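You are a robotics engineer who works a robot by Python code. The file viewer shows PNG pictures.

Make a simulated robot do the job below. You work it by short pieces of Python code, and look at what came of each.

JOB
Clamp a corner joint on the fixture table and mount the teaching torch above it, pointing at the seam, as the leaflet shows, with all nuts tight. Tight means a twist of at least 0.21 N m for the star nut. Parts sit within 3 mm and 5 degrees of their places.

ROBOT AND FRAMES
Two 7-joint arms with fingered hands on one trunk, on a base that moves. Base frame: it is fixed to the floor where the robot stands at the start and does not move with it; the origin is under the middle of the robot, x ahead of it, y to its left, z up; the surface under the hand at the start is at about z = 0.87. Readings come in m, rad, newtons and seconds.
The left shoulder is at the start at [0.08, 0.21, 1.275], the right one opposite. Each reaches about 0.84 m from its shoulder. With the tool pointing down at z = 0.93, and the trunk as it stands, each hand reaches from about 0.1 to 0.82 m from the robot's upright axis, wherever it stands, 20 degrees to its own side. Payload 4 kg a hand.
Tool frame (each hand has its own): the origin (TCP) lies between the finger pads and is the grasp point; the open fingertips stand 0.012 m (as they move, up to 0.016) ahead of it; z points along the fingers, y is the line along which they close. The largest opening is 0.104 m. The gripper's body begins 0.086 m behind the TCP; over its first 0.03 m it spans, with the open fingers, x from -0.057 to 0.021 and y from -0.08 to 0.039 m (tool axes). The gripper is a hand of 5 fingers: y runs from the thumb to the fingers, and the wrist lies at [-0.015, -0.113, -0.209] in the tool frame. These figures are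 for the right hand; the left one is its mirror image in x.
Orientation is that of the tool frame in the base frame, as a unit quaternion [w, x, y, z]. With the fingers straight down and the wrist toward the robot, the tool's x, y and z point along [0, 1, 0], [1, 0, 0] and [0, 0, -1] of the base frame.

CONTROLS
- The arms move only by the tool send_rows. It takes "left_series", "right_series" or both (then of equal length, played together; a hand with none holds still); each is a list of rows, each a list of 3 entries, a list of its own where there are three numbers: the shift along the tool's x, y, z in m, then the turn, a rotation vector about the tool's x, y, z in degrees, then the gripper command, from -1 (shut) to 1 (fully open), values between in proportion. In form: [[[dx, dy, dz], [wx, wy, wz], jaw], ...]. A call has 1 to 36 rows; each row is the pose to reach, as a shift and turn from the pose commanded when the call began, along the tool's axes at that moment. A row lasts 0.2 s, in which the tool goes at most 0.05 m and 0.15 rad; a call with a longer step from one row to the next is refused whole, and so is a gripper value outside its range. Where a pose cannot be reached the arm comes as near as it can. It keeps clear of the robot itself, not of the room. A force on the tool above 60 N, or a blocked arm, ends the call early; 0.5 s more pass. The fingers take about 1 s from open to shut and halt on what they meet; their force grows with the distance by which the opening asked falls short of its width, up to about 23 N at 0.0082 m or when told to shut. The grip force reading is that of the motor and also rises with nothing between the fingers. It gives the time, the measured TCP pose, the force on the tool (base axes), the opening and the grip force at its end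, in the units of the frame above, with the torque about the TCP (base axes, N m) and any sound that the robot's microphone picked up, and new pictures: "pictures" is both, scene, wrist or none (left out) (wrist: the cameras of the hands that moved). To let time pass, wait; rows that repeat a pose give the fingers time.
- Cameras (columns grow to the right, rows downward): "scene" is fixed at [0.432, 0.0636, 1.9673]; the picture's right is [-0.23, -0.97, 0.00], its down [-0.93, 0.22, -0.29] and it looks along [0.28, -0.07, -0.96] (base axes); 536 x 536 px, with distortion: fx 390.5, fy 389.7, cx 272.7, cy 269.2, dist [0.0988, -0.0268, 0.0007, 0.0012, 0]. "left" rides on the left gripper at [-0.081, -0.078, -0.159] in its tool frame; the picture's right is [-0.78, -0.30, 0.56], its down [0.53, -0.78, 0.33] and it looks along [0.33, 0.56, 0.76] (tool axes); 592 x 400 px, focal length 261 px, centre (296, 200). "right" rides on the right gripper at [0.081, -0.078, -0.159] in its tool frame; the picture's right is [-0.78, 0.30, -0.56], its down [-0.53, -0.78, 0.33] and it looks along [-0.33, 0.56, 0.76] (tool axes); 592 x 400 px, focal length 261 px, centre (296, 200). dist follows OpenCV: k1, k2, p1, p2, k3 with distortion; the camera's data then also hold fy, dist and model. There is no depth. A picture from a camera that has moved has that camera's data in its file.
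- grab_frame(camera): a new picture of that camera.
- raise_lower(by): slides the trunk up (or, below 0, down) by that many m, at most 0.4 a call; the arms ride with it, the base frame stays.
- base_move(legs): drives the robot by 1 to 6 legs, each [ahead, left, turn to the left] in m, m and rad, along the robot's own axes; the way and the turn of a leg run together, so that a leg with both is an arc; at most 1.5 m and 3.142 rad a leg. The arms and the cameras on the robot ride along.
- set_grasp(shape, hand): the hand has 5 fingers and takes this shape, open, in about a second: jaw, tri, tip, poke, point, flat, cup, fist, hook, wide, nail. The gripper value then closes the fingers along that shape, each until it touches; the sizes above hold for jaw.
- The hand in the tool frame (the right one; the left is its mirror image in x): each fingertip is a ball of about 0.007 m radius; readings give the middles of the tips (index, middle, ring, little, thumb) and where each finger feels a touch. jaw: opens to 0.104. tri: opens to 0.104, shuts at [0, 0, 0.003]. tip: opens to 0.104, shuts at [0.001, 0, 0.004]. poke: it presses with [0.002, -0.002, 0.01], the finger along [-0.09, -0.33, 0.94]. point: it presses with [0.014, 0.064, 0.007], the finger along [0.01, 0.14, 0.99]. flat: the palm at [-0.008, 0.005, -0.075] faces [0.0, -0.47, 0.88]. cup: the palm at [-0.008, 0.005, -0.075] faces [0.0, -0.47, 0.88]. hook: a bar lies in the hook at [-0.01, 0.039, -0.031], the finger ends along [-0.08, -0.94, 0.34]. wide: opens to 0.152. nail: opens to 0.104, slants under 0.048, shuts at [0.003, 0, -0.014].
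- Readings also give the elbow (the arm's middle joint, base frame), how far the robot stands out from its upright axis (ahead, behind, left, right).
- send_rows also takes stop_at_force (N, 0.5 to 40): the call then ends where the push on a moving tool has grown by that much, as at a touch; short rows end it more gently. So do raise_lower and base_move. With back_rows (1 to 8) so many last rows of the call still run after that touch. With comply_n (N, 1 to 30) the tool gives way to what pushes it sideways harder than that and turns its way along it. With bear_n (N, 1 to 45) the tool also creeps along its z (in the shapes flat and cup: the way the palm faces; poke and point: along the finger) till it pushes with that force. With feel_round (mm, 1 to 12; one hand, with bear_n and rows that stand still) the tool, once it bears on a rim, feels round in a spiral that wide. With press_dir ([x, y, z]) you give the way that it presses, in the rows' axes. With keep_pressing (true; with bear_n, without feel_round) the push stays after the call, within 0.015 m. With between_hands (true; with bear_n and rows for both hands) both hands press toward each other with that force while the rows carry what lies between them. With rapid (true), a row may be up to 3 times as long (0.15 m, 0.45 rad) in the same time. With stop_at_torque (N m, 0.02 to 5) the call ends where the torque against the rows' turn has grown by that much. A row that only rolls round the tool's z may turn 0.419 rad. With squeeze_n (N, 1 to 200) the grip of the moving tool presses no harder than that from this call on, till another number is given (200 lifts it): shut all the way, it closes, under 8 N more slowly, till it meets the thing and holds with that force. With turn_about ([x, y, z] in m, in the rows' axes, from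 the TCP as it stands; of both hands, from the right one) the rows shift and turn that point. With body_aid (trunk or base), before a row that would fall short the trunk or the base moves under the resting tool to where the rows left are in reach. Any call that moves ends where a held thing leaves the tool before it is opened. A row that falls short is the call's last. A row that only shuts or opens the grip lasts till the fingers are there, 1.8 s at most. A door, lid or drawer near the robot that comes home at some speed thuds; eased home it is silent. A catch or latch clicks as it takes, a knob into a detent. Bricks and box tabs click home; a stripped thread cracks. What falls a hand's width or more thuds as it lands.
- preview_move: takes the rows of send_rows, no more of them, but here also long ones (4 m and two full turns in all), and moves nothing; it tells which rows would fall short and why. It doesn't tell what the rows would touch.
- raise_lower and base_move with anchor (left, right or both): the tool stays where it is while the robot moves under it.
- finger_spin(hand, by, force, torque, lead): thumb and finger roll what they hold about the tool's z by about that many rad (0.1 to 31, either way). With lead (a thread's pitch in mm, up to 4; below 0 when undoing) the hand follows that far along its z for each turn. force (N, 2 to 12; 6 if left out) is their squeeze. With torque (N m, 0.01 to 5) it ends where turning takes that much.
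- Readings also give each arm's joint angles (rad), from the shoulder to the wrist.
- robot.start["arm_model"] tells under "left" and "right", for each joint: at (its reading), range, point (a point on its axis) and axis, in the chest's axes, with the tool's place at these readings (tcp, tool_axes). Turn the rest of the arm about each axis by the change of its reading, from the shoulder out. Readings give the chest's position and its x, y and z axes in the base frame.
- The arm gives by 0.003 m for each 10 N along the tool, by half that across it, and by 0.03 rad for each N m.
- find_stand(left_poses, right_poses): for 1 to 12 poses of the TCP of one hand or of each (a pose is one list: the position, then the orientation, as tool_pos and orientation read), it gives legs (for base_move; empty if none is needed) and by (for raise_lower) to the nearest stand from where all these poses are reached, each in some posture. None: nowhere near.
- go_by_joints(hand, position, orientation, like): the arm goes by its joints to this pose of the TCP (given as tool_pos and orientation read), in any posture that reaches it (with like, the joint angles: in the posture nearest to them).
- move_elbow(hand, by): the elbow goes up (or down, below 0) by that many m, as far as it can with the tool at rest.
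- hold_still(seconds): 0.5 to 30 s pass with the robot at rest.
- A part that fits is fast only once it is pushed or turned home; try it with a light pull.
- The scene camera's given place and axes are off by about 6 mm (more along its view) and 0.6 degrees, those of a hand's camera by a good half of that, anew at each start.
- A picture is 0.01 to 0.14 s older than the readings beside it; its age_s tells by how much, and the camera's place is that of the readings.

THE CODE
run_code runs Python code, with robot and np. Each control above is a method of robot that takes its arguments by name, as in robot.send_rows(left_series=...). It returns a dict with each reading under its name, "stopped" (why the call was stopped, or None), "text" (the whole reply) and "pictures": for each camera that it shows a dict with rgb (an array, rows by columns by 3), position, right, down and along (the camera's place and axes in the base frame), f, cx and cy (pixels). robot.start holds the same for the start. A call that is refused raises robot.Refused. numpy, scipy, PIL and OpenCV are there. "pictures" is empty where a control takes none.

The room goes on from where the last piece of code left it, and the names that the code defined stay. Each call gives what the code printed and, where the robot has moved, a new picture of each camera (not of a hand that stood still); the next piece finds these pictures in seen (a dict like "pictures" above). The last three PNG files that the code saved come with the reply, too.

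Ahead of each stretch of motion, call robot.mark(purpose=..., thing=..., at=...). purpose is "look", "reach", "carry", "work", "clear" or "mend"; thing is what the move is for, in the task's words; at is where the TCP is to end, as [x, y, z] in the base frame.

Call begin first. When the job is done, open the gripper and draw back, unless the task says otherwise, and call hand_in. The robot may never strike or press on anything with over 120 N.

Request:
begin()

```text
The code runs in /workdir/runs/start0.
t: 0.0
left_tool_pos: [0.4805, 0.1387, 1.1523]
left_orientation: [-0.001, 0.707, 0.707, 0.0]
left_force: [0.6, 0.0, -1.0]
left_wrist_torque: [-0.02, -0.04, -0.03]
left_grip_width: 0.1039
left_gripper_force: 0.0
left_shape: jaw
left_fingertips: [[-0.0062, 0.0583, 0.0039], [0.0111, 0.0592, 0.0043], [0.0281, 0.0598, 0.0], [0.0432, 0.0575, -0.0193], [-0.0002, -0.0588, 0.0019]]
left_joint angles: [-0.721, 1.03, 0.618, 1.96, -0.705, -2.016, -0.412]
left_elbow: [0.2595, 0.0378, 1.1067]
right_tool_pos: [0.537, -0.2981, 1.1883]
right_orientation: [-0.001, 0.707, 0.707, 0.0]
right_force: [0.1, -0.2, 0.7]
right_wrist_torque: [0.02, -0.02, 0.03]
right_grip_width: 0.1036
right_gripper_force: 0.1
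right_shape: jaw
right_fingertips: [[0.0062, 0.0575, 0.0022], [-0.0115, 0.0592, 0.004], [-0.0278, 0.0591, 0.0005], [-0.0432, 0.0567, -0.0185], [0.0004, -0.0595, 0.0018]]
right_joint angles: [0.553, 1.117, -0.342, 1.66, 0.538, -2.012, 0.122]
right_elbow: [0.2999, -0.3525, 1.1284]
trunk travel left (down, up): [-0.65, 0.19]
robot x, y, heading: [-0.0014, 0.0035, 0.004]
stands out: [0.613, 0.27, 0.3, 0.418]
chest position: [0.003, -0.0007, 1.2751]
chest axes: [[1.0, 0.0, -0.0028], [0.0, 1.0, 0.001], [0.0028, -0.001, 1.0]]
at 0 s; pictures: scene, right, left
```

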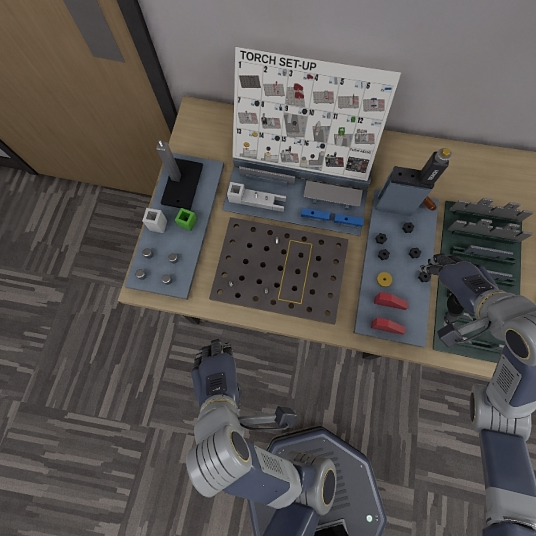

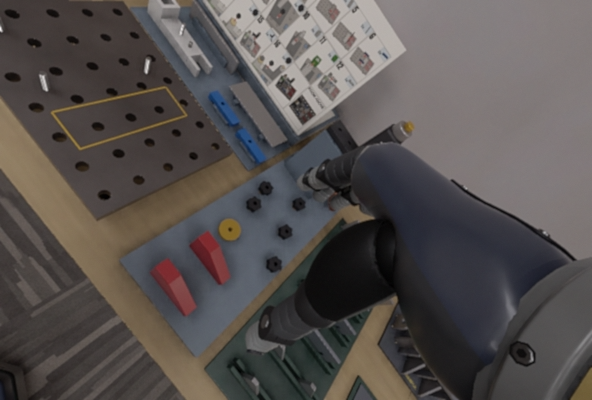

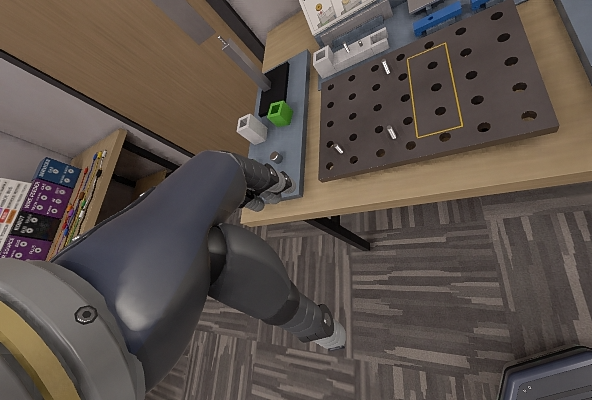

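```python
from PIL import Image
import cv2, os
print(robot.start.keys())
P=robot.start['pictures']
for k,v in P.items():
    print(k,{a:(b if a!='rgb' else b.shape) for a,b in v.items()})
def crop(img,x0,y0,x1,y1,s,name):
    im=Image.fromarray(img[y0:y1,x0:x1]).resize((int((x1-x0)*s),int((y1-y0)*s)),Image.LANCZOS)
    im.save(name)
sc=P['scene']['rgb']
crop(sc,220,35,410,190,7,'leaf.png')
crop(sc,115,130,370,330,5,'a.png')
crop(sc,340,130,536,370,5,'b.png')
print(os.getcwd(), os.listdir('.'))
print(robot.start['arm_model'])
```

```text
dict_keys(['stopped', 'text', 't', 'left_tool_pos', 'left_orientation', 'left_force', 'left_wrist_torque', 'left_grip_width', 'left_gripper_force', 'left_shape', 'left_fingertips', 'left_joint angles', 'left_elbow', 'right_tool_pos', 'right_orientation', 'right_force', 'right_wrist_torque', 'right_grip_width', 'right_gripper_force', 'right_shape', 'right_fingertips', 'right_joint angles', 'right_elbow', 'trunk travel left (down, up)', 'robot x, y, heading', 'stands out', 'chest position', 'chest axes', 'pictures', 'arm_model'])
scene {'position': array([0.432 , 0.0636, 1.9673]), 'right': array([-0.2267, -0.974 ,  0.    ]), 'down': array([-0.9317,  0.2169, -0.2913]), 'along': array([ 0.2837, -0.066 , -0.9566]), 'f': 390.5, 'cx': 272.7, 'cy': 269.2, 'fy': 389.7, 'dist': array([ 0.0988, -0.0268,  0.0007,  0.0012,  0.    ]), 'model': 'radial', 'age_s': 0.075, 'rgb': (536, 536, 3)}
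right {'position': array([ 0.4591, -0.2156,  1.3437]), 'right': array([ 0.2958, -0.7762,  0.5569]), 'down': array([-0.7774, -0.5343, -0.332 ]), 'along': array([ 0.5552, -0.3348, -0.7614]), 'f': 261.0, 'cx': 296.0, 'cy': 200.0, 'age_s': 0.016, 'rgb': (400, 592, 3)}
left {'position': array([0.4011, 0.058 , 1.3117]), 'right': array([-0.2969, -0.7756, -0.5572]), 'down': array([-0.7771,  0.5353, -0.3311]), 'along': array([ 0.555 ,  0.3346, -0.7616]), 'f': 261.0, 'cx': 296.0, 'cy': 200.0, 'age_s': 0.028, 'rgb': (400, 592, 3)}
/workdir/runs/start0 ['now.json', '.link', 'leaf.png', '.new', 'a.png', '.mark', '.shown', 'printed.txt', 'pics', 'b.png']
{'left': {'at': [-0.72082, 1.03044, 0.61837, 1.96035, -0.70581, -2.01516, -0.41242], 'range': [[-1.8675, 1.8675], [-1.15192, 2.16421], [-2.56563, 2.56563], [0.03491, 2.56563], [-2.86234, 2.86234], [-2.00713, 2.00713], [-3.00197, 3.00197]], 'point': [[0.0762, 0.2113, 0.0701], [0.0764, 0.2112, 0.0001], [0.1345, 0.1603, -0.046], [0.2562, 0.0381, -0.1675], [0.2772, 0.0822, -0.0825], [0.3584, 0.1562, 0.0894], [0.4008, 0.1561, 0.0337]], 'axis': [[-0.0028, 0.001, 1.0], [-0.66, -0.7512, -0.0011], [-0.6456, 0.5665, 0.5121], [-0.3152, -0.8085, 0.497], [-0.3982, -0.3627, -0.8425], [0.3189, -0.9159, 0.2436], [-0.6054, 0.0009, 0.7959]], 'slides': [False, False, False, False, False, False, False], 'tcp': [0.4728, 0.141, -0.1193], 'tool_axes': [[0.0001, 1.0, -0.001], [1.0, -0.0001, 0.0045], [0.0045, -0.001, -1.0]]}, 'right': {'at': [0.5524, 1.11684, -0.34139, 1.65963, 0.53756, -2.01306, 0.122], 'range': [[-1.8675, 1.8675], [-1.15192, 2.16421], [-2.56563, 2.56563], [0.03491, 2.56563], [-2.86234, 2.86234], [-2.00713, 2.00713], [-3.00197, 3.00197]], 'point': [[0.0762, -0.2087, 0.0705], [0.0764, -0.2088, 0.0005], [0.1454, -0.2512, -0.0387], [0.2958, -0.3518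, -0.1472], [0.3233, -0.3319, -0.0552], [0.4161, -0.3093, 0.1251], [0.4585, -0.3093, 0.0693]], 'axis': [[0.0028, -0.001, -1.0], [-0.5248, -0.8512, -0.0006], [0.7663, -0.4721, -0.4359], [-0.3704, -0.8789, 0.3007], [0.4549, 0.1106, 0.8836], [0.0966, -0.9925, 0.0746], [0.6054, -0.0009, -0.7959]], 'slides': [False, False, False, False, False, False, False], 'tcp': [0.5305, -0.2945, -0.0837], 'tool_axes': [[0.0002, 1.0, -0.0009], [1.0, -0.0002, 0.0045], [0.0045, -0.0009, -1.0]]}}
at 0 s; pictures: leaf.png, a.png, b.png
```

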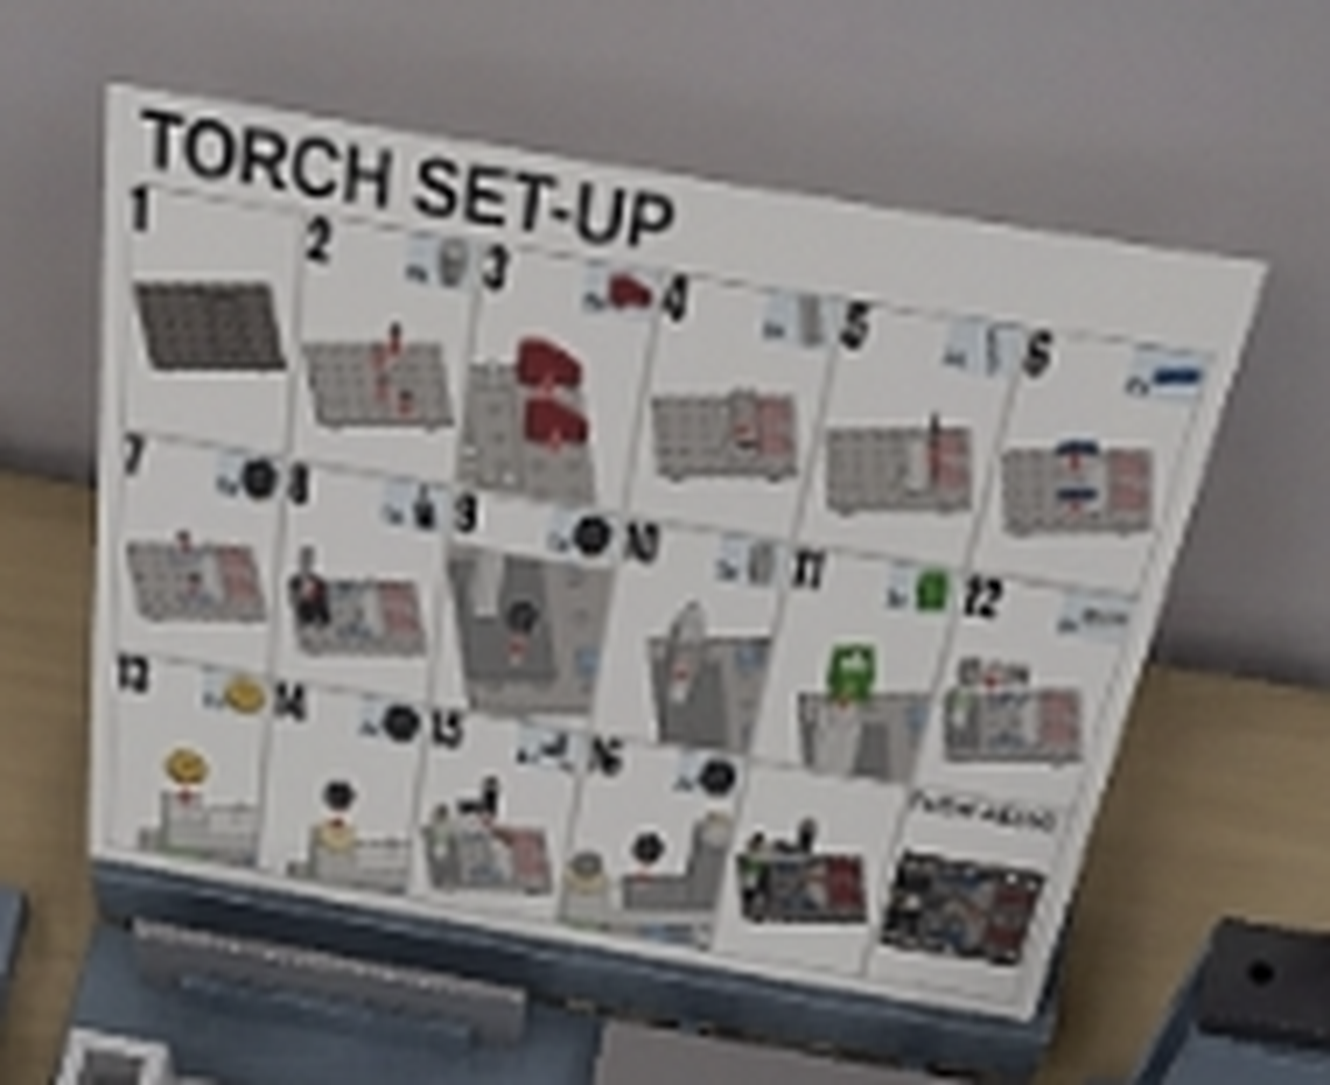

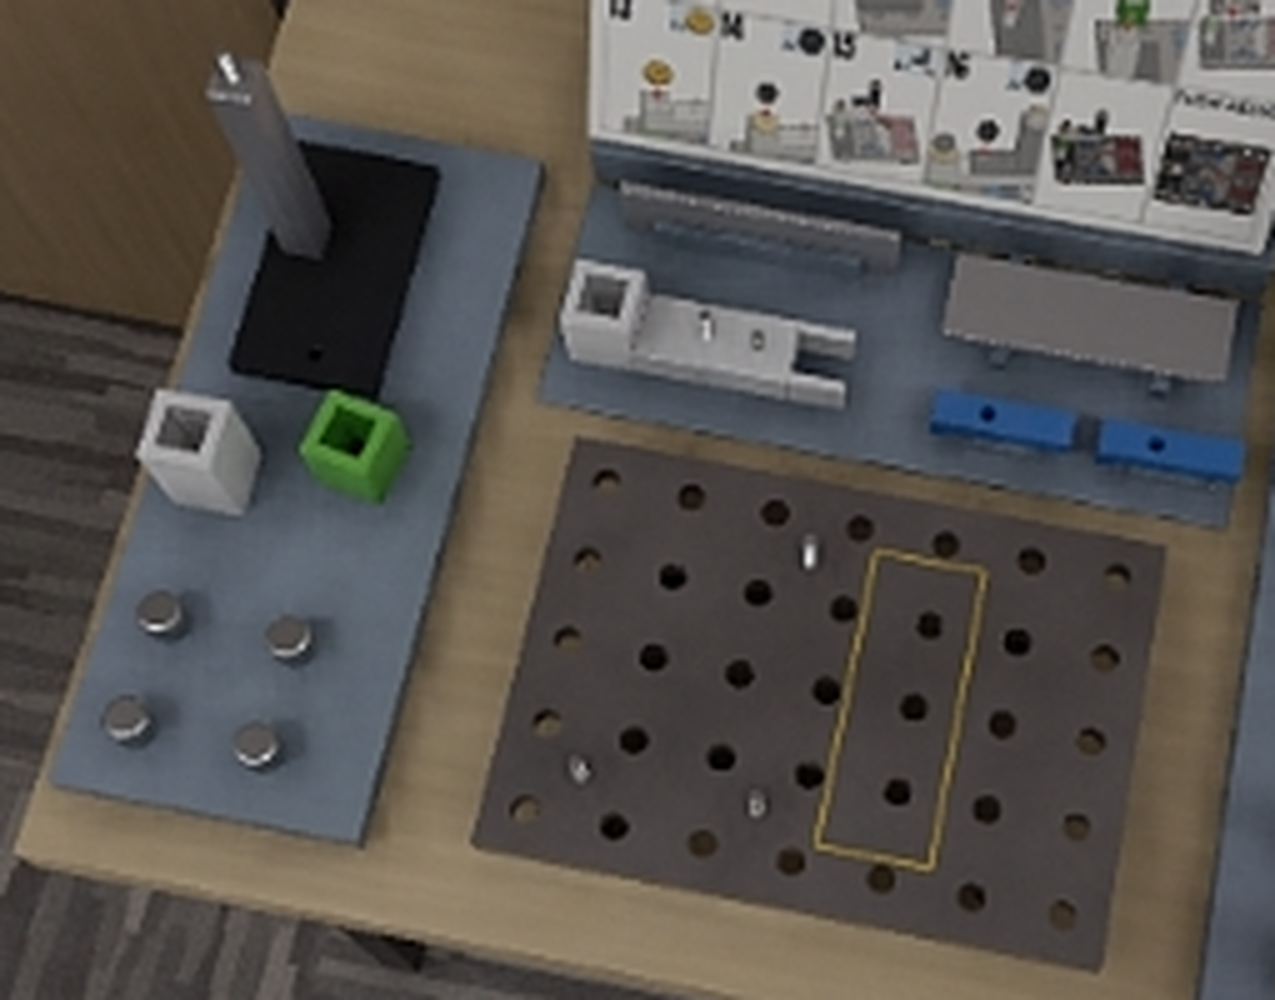

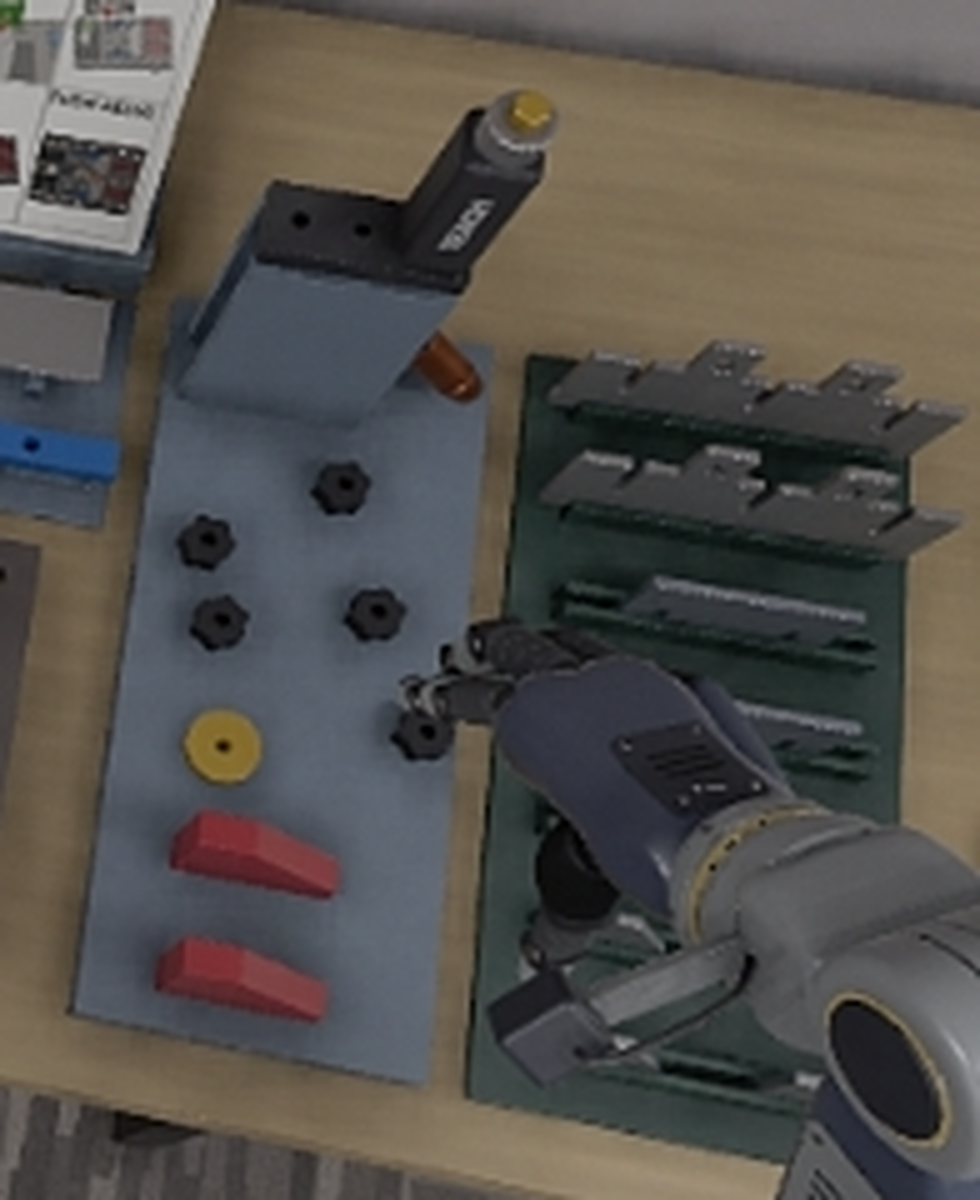

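```python
from scipy.spatial.transform import Rotation as Rot
np.set_printoptions(precision=4,suppress=True,linewidth=160)
def camR(c):
    M=np.array([c['right'],c['down'],c['along']],float)
    U,S,Vt=np.linalg.svd(M); return U@Vt
def proj(c,X):
    X=np.asarray(X,float); sh=X.shape[:-1]; X=X.reshape(-1,3)
    Y=(X-c['position'])@camR(c).T
    x=Y[:,0]/Y[:,2]; y=Y[:,1]/Y[:,2]
    if c.get('dist') is not None:
        k1,k2,p1,p2,k3=c['dist']; r2=x*x+y*y; k=1+k1*r2+k2*r2*r2+k3*r2**3
        x,y=x*k+2*p1*x*y+p2*(r2+2*x*x), y*k+p1*(r2+2*y*y)+2*p2*x*y
    u=c['f']*x+c['cx']; v=c.get('fy',c['f'])*y+c['cy']
    bad=Y[:,2]<=1e-3; u[bad]=-1e4; v[bad]=-1e4
    return np.stack([u,v],-1).reshape(sh+(2,))
def ray(c,uv):
    uv=np.asarray(uv,float).reshape(-1,2)
    K=np.array([[c['f'],0,c['cx']],[0,c.get('fy',c['f']),c['cy']],[0,0,1]])
    d=np.array(c['dist'],float) if c.get('dist') is not None else np.zeros(5)
    n=cv2.undistortPoints(uv.reshape(-1,1,2),K,d).reshape(-1,2)
    D=np.c_[n,np.ones(len(n))]@camR(c)
    return D/np.linalg.norm(D,axis=1,keepdims=True)
def onz(c,uv,z):
    D=ray(c,uv); t=(z-c['position'][2])/D[:,2]
    X=c['position']+D*t[:,None]
    return X[0] if np.ndim(uv)==1 else X
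def tri(obs):
    A=np.zeros((3,3));b=np.zeros(3)
    for c,uv in obs:
        d=ray(c,uv)[0]; M=np.eye(3)-np.outer(d,d); A+=M; b+=M@c['position']
    X=np.linalg.solve(A,b)
    return X,[np.round(proj(c,X)-uv,1) for c,uv in obs]
def plane_img(c,O,U,V,w,h,res):
    # O top-left, U right, V down
    us=(np.arange(int(w/res))+.5)*res; vs=(np.arange(int(h/res))+.5)*res
    X=np.array(O)[None,None]+us[None,:,None]*np.array(U)+vs[:,None,None]*np.array(V)
    uv=proj(c,X).astype(np.float32)
    return cv2.remap(c['rgb'],uv[...,0],uv[...,1],cv2.INTER_CUBIC)
def ortho(c,x0,x1,y0,y1,z,res,name=None,grid=0.05,gain=1.0):
    im=plane_img(c,[x1,y1,z],[0,-1,0],[-1,0,0],y1-y0,x1-x0,res)
    im=np.clip(im.astype(float)*gain,0,255).astype(np.uint8)
    if grid:
        ov=im.copy()
        for x in np.arange(np.ceil(x0/grid-1e-6)*grid,x1,grid):
            r=int((x1-x)/res); cv2.line(ov,(0,r),(im.shape[1],r),(0,255,255),1)
        for y in np.arange(np.ceil(y0/grid-1e-6)*grid,y1,grid):
            q=int((y1-y)/res); cv2.line(ov,(q,0),(q,im.shape[0]),(0,255,255),1)
        im=cv2.addWeighted(ov,0.25,im,0.75,0)
        for x in np.arange(np.ceil(x0/grid-1e-6)*grid,x1,grid):
            r=int((x1-x)/res); cv2.putText(im,'%.3f'%x,(2,r-2),0,0.4,(255,255,0),1)
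        for y in np.arange(np.ceil(y0/grid-1e-6)*grid,y1,grid):
            q=int((y1-y)/res); cv2.putText(im,'%.3f'%y,(q+2,12),0,0.4,(255,255,0),1)
    if name: Image.fromarray(im).save(name)
    return im
S0=P['scene'];R0=P['right'];L0=P['left']
ortho(S0,0.5,1.1,-0.55,0.45,0.88,0.0007,'o1.png',gain=1.3)
crop(R0['rgb'],0,0,420,400,3,'r.png')
crop(L0['rgb'],220,0,592,220,4,'l.png')
```

```text
at 0 s; pictures: o1.png, r.png, l.png
```

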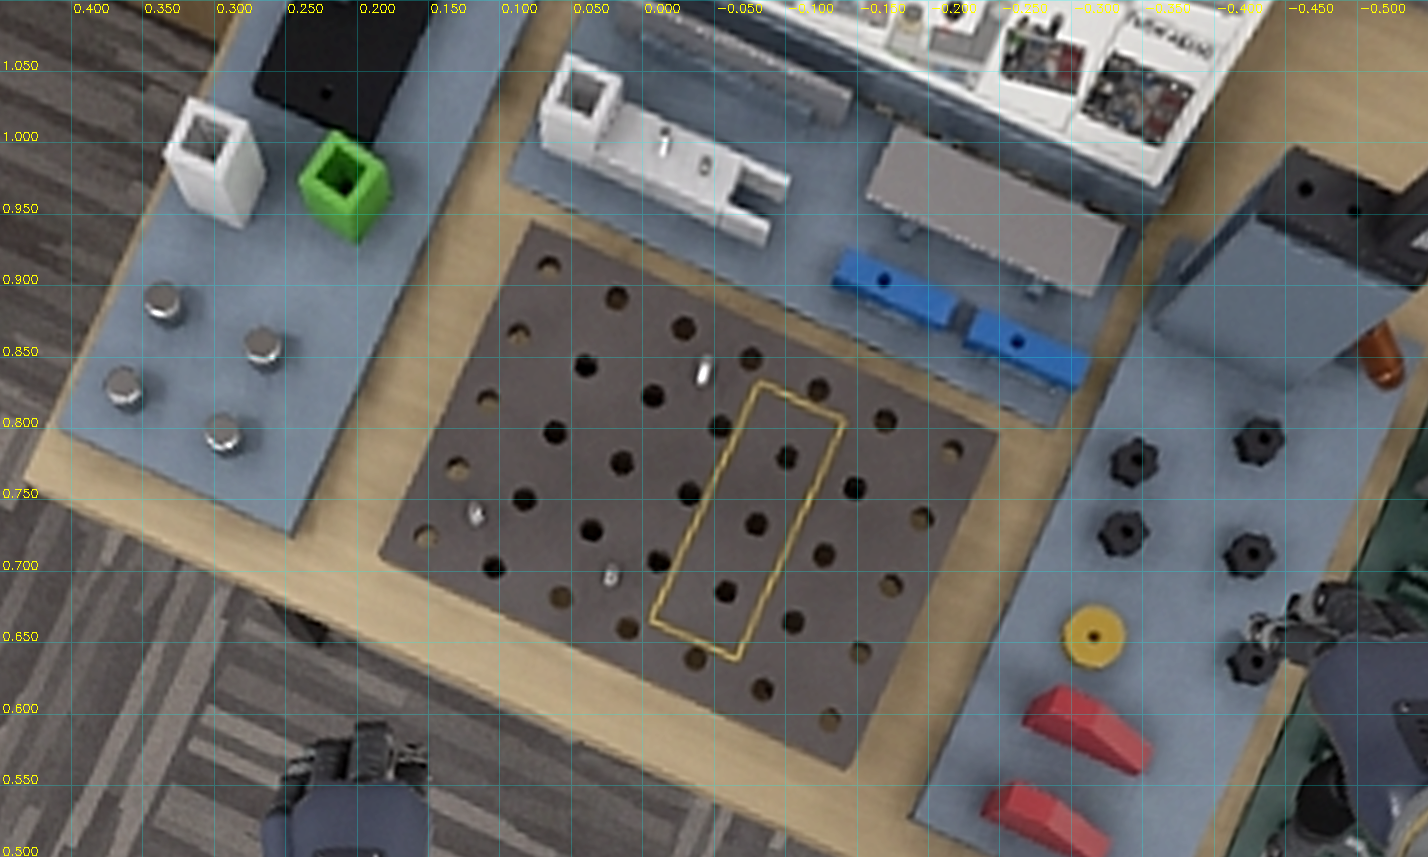

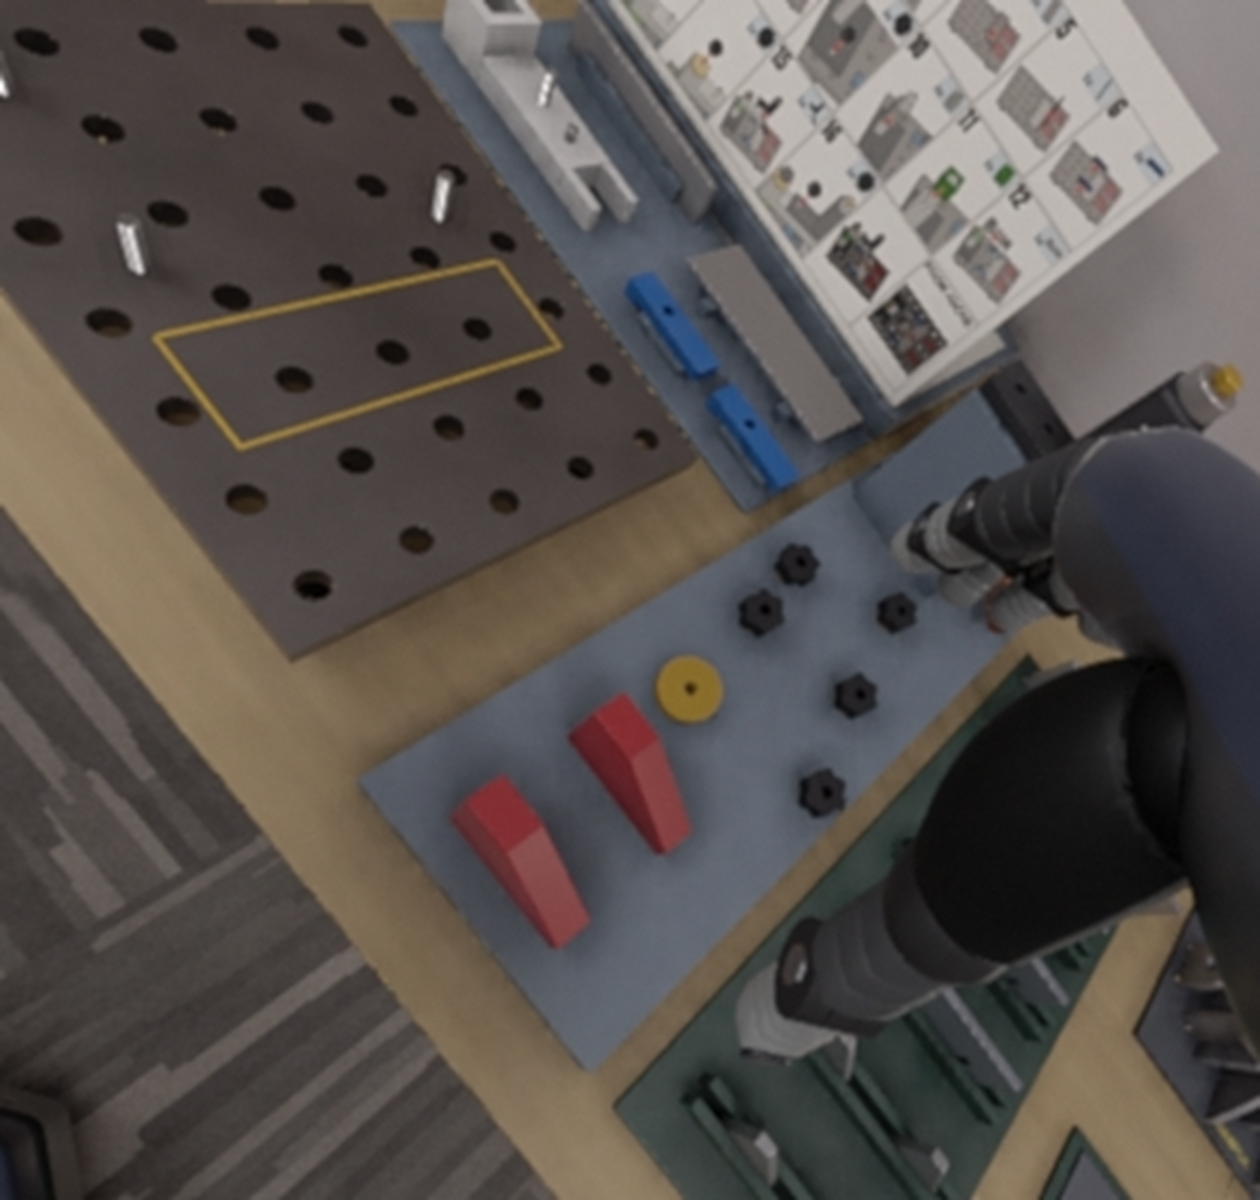

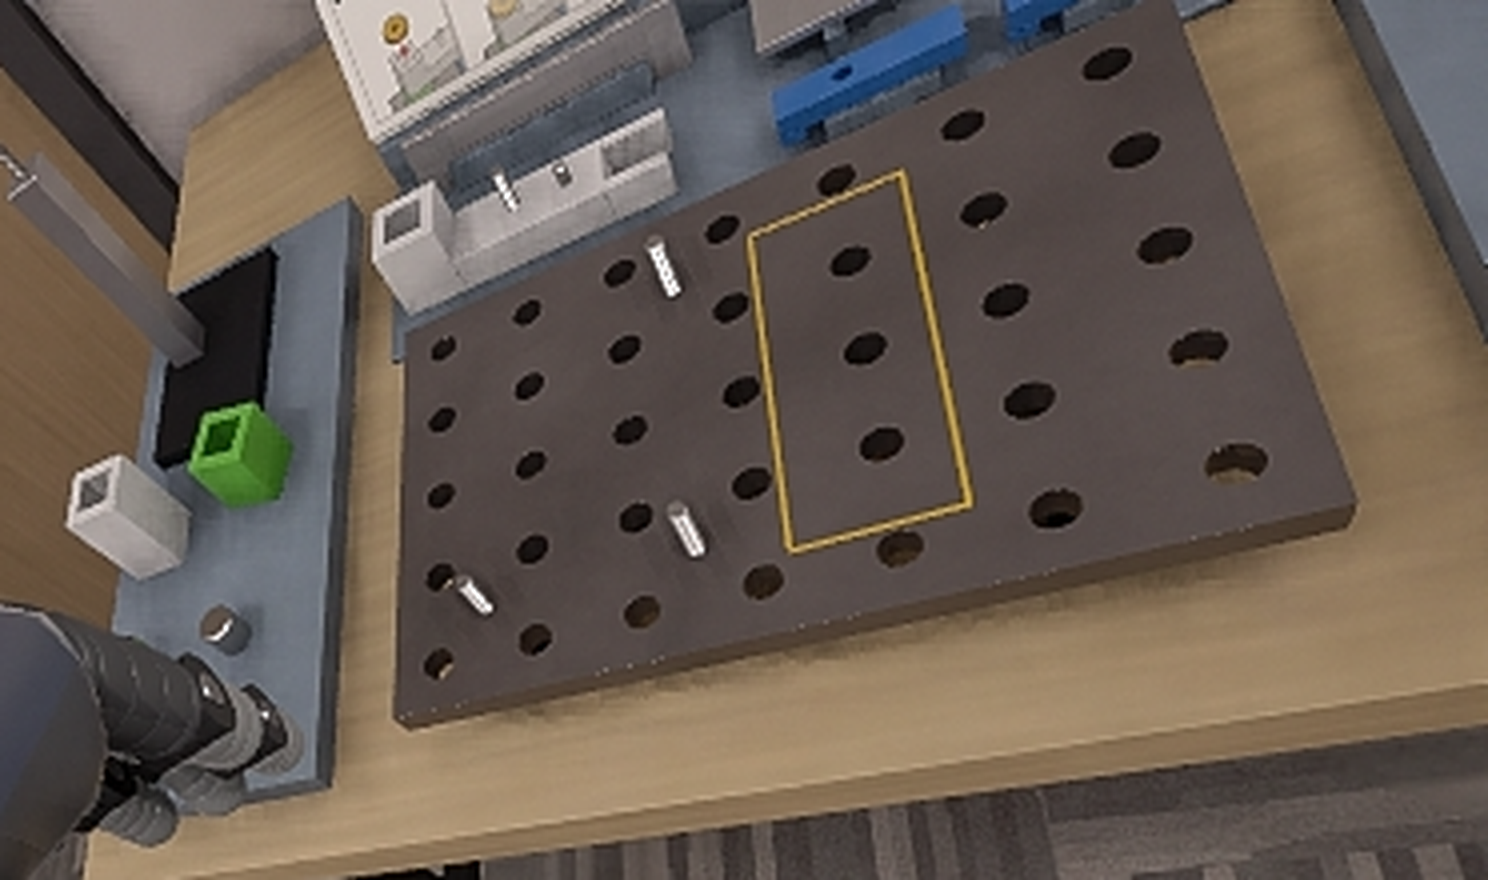

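```python
from scipy.optimize import least_squares
from scipy import ndimage as ndi
# rough grid from ortho: i = columns to the right (0..6), j = rows away (0..4)
def o2w(px,py): return np.array([1.1-py*0.0007,0.45-px*0.0007,0.88])
c00=proj(S0,o2w(426,536)); c60=proj(S0,o2w(829,719)); c04=proj(S0,o2w(549,265)); c64=proj(S0,o2w(952,451))
print(c00,c60,c04,c64)
l00=np.array([220+438/4,663/4]); l60=np.array([220+1236/4,463/4]); l04=np.array([220+443/4,348/4]); l64=np.array([220+1107/4,63/4])
r60=np.array([312/3,585/3]); r64=np.array([645/3,439/3])
for nm,o in dict(a=[(S0,c00),(L0,l00)],b=[(S0,c60),(L0,l60),(R0,r60)],c=[(S0,c04),(L0,l04)],d=[(S0,c64),(L0,l64),(R0,r64)],e=[(L0,l60),(R0,r60)],f=[(L0,l64),(R0,r64)]).items():
    print(nm,tri(o))
```

```text
[219.3987 291.2354] [326.7158 312.3171] [235.6799 225.2972] [337.9406 244.8248]
a (array([0.7188, 0.1463, 0.9052]), [array([ 1.2, -0.6]), array([-1.3,  1.3])])
b (array([ 0.59  , -0.1249,  0.9125]), [array([0.3, 0.6]), array([-1.6, -0.2]), array([0.6, 0. ])])
c (array([0.9044, 0.0617, 0.9026]), [array([ 1.3, -0.3]), array([-1.4,  1.2])])
d (array([ 0.7721, -0.2093,  0.9092]), [array([0.4, 0.8]), array([-2.5,  0.3]), array([0.9, 0.4])])
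e (array([ 0.5884, -0.1249,  0.9143]), [array([-0.5, -0.3]), array([-0.2,  0.5])])
f (array([ 0.7664, -0.208 ,  0.9144]), [array([-0.7, -0.5]), array([-0.3,  0.7])])
at 0 s; pictures: none, as the robot has not moved
```

```python
def gridpts(p):
    x,y,z,th,pitch=p
    ex=np.array([np.cos(th),np.sin(th),0]); ey=np.array([-np.sin(th),np.cos(th),0])
    return {(i,j):np.array([x,y,z])+ex*(j-2)*pitch-ey*(i-3)*pitch for i in range(7) for j in range(5)}
def refine_hole(c,X,rad=0.008,th=0.0):
    # centroid of the region that differs from the plate colour, in the plane image
    res=0.0004;w=0.036
    im=plane_img(c,X+np.array([w/2,w/2,0]),[0,-1,0],[-1,0,0],w,w,res).astype(float)
    n=im.shape[0]; yy,xx=np.mgrid[:n,:n]; r=np.hypot(xx-n/2+.5,yy-n/2+.5)*res
    bg=np.median(im[(r>0.013)],0)
    d=np.clip((bg[2]-im[...,2])/bg[2],0,1)
    d=np.clip(d/ (np.percentile(d[r<0.012],70)+1e-6),0,1)
    m=d>0.5; lab,k=ndi.label(m)
    if k==0: return None
    l=np.argmax([((lab==i+1)&(r<0.008)).sum() for i in range(k)])+1
    m=ndi.binary_fill_holes(lab==l)
    area=m.sum()*res*res
    cy,cx=ndi.center_of_mass(m)
    Y=X+np.array([w/2-(cy+.5)*res,w/2-(cx+.5)*res,0])
    return proj(c,Y),np.sqrt(area/np.pi)*2
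def homog(c,cor):
    src=np.array([k for k in cor],np.float32); 
    dst=np.array([onz(c,v,0.912)[:2] for v in cor.values()],np.float32)
    A,_=cv2.estimateAffine2D(src,dst,ransacReprojThreshold=1)
    return lambda i,j: np.r_[A@np.array([i,j,1.]),0.912]
r00=np.array([37/3,231/3])
H={'S':homog(S0,{(0,0):c00,(6,0):c60,(0,4):c04,(6,4):c64}),'L':homog(L0,{(0,0):l00,(6,0):l60,(0,4):l04,(6,4):l64}),'R':homog(R0,{(6,0):r60,(6,4):r64,(2,0):r00,(1,4):np.array([352/3,37/3])})}
C0={'S':S0,'L':L0,'R':R0}
obs0={}
for k,c in C0.items():
    obs0[k]={}
    for i in range(7):
        for j in range(5):
            X=H[k](i,j); uv=proj(c,X)
            if not(8<uv[0]<c['rgb'].shape[1]-8 and 8<uv[1]<c['rgb'].shape[0]-8): continue
            r=refine_hole(c,X)
            if r is None: continue
            r=refine_hole(c,onz(c,r[0],0.912))
            if r is not None and 0.012<r[1]<0.019: obs0[k][(i,j)]=r
    print(k,len(obs0[k]),np.median([v[1] for v in obs0[k].values()]))
    def res(p):
        g=gridpts([p[0],p[1],p[2],p[3],0.05]); return np.concatenate([proj(c,g[ij])-v[0] for ij,v in obs0[k].items()])
    s=least_squares(res,[0.745,-0.03,0.91,-0.42],loss='soft_l1',f_scale=0.3); print(s.x,np.std(s.fun))
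```

```text
S 35 0.015989574746778625
[ 0.7434 -0.0296  0.9166 -0.429 ] 0.23962812853766124
L 35 0.015550358656188677
[ 0.7468 -0.0353  0.9061 -0.4384] 0.15117045027634676
R 19 0.015537252578296683
[ 0.7436 -0.0291  0.9108 -0.4269] 6.374230552801735
at 0 s; pictures: none, as the robot has not moved
```

```python
TH=-0.433; TO=np.array([0.745,-0.032,0.0])
def Rz(a): return np.array([[np.cos(a),-np.sin(a),0],[np.sin(a),np.cos(a),0],[0,0,1]])
def T2W(p): return TO+np.asarray(p,float)@Rz(TH).T
def W2T(p): return (np.asarray(p,float)-TO)@Rz(TH)
def camT(c):
    d=dict(c); d['position']=W2T(c['position'])
    for k in('right','down','along'): d[k]=np.asarray(c[k])@Rz(TH)
    return d
ortho(camT(S0),-0.25,0.45,-0.55,0.5,0.88,0.00075,'o1.png',gain=1.3)
# leaflet corners
def cl(x,y): return np.array([220+x/7,35+y/7])-0.5
lt,rt,rb,lb=cl(107,83),cl(1270,262),cl(1030,1020),cl(90,858)
for nm,o in dict(rt=[(S0,rt),(R0,np.array([1218/3,150/3]))],rb=[(S0,rb),(R0,np.array([895/3,405/3]))],lb=[(S0,lb),(L0,np.array([220+375/4,142/4]))]).items():
    X,e=tri(o); print(nm,W2T(X),e)
print(W2T([0,0,0]))
```

```text
rt [ 0.487  -0.2012  1.1521] [array([-0.3,  0.1]), array([0.3, 0.1])]
rb [ 0.3349 -0.2018  0.8906] [array([ 0.1, -0. ]), array([-0.1, -0. ])]
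lb [0.3368 0.2167 0.8849] [array([ 1.7, -0.2]), array([-1.6,  1.4])]
[-0.6897 -0.2836  0.    ]
at 0 s; pictures: o1.png
```

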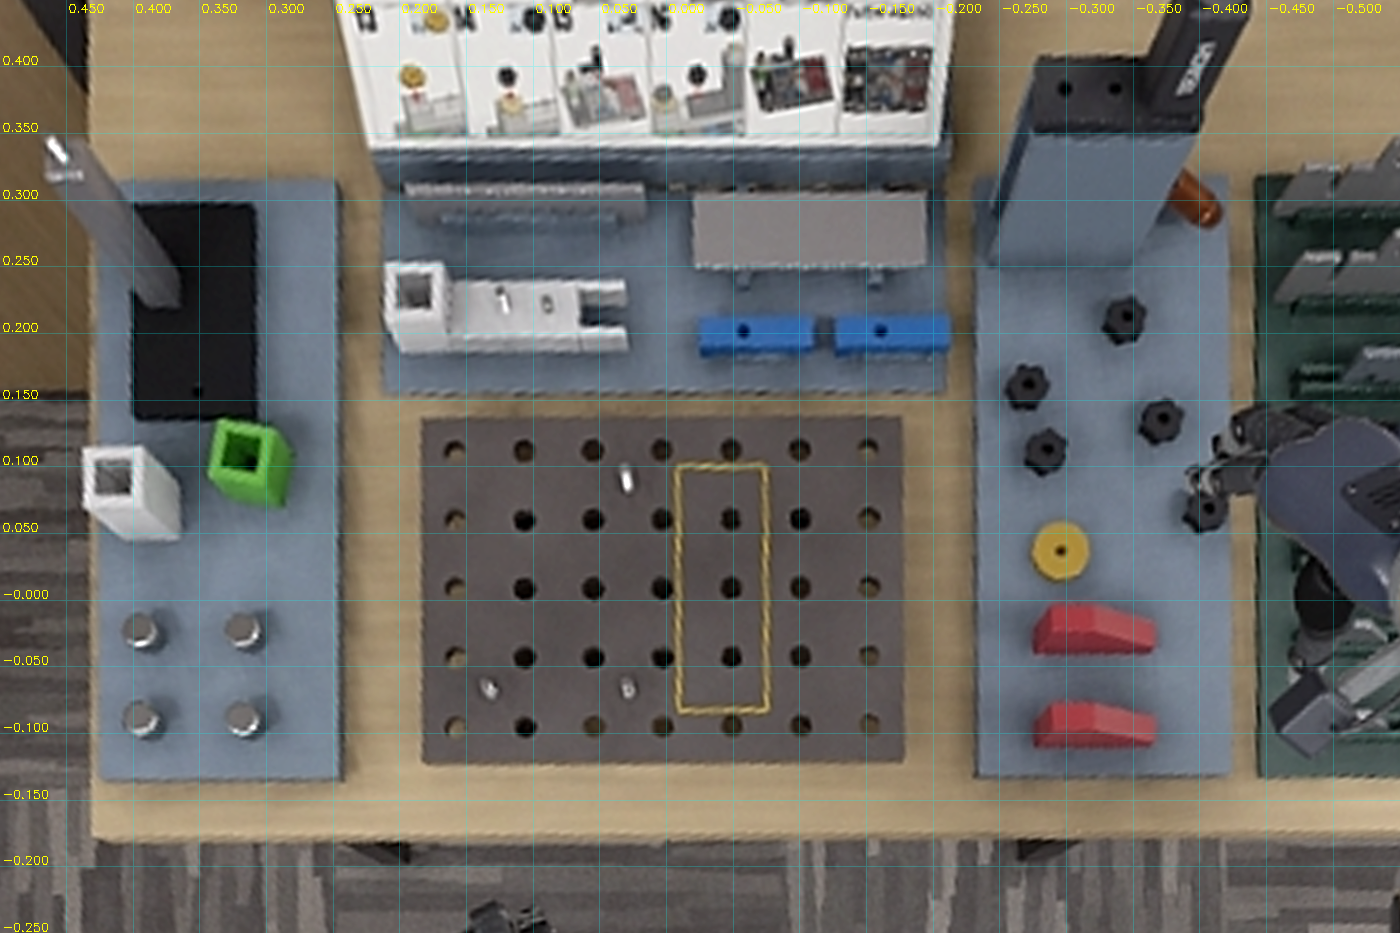

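```python
LV=np.array([-0.152,0,-0.2615]); LV/=np.linalg.norm(LV)
LO=np.array([0.487,0.217,1.152])
a=plane_img(camT(S0),LO,[0,-1,0],LV,0.42,0.30,0.0003); Image.fromarray(np.clip(a*1.2,0,255).astype(np.uint8)).save('leaf.png')
a=plane_img(camT(R0),LO,[0,-1,0],LV,0.42,0.30,0.0003); Image.fromarray(np.clip(a*1.3,0,255).astype(np.uint8)).save('leaf2.png')
ortho(camT(S0),-1.1,0.2,-0.9,0.8,0.0,0.0015,'o1.png',grid=0.1,gain=1.5)
print(W2T(onz(L0,[368,247],0.02)),W2T(onz(L0,[322,215],0.02)))
```

```text
[-0.0699  0.3837  0.02  ] [0.1375 0.6531 0.02  ]
at 0 s; pictures: leaf.png, leaf2.png, o1.png
```

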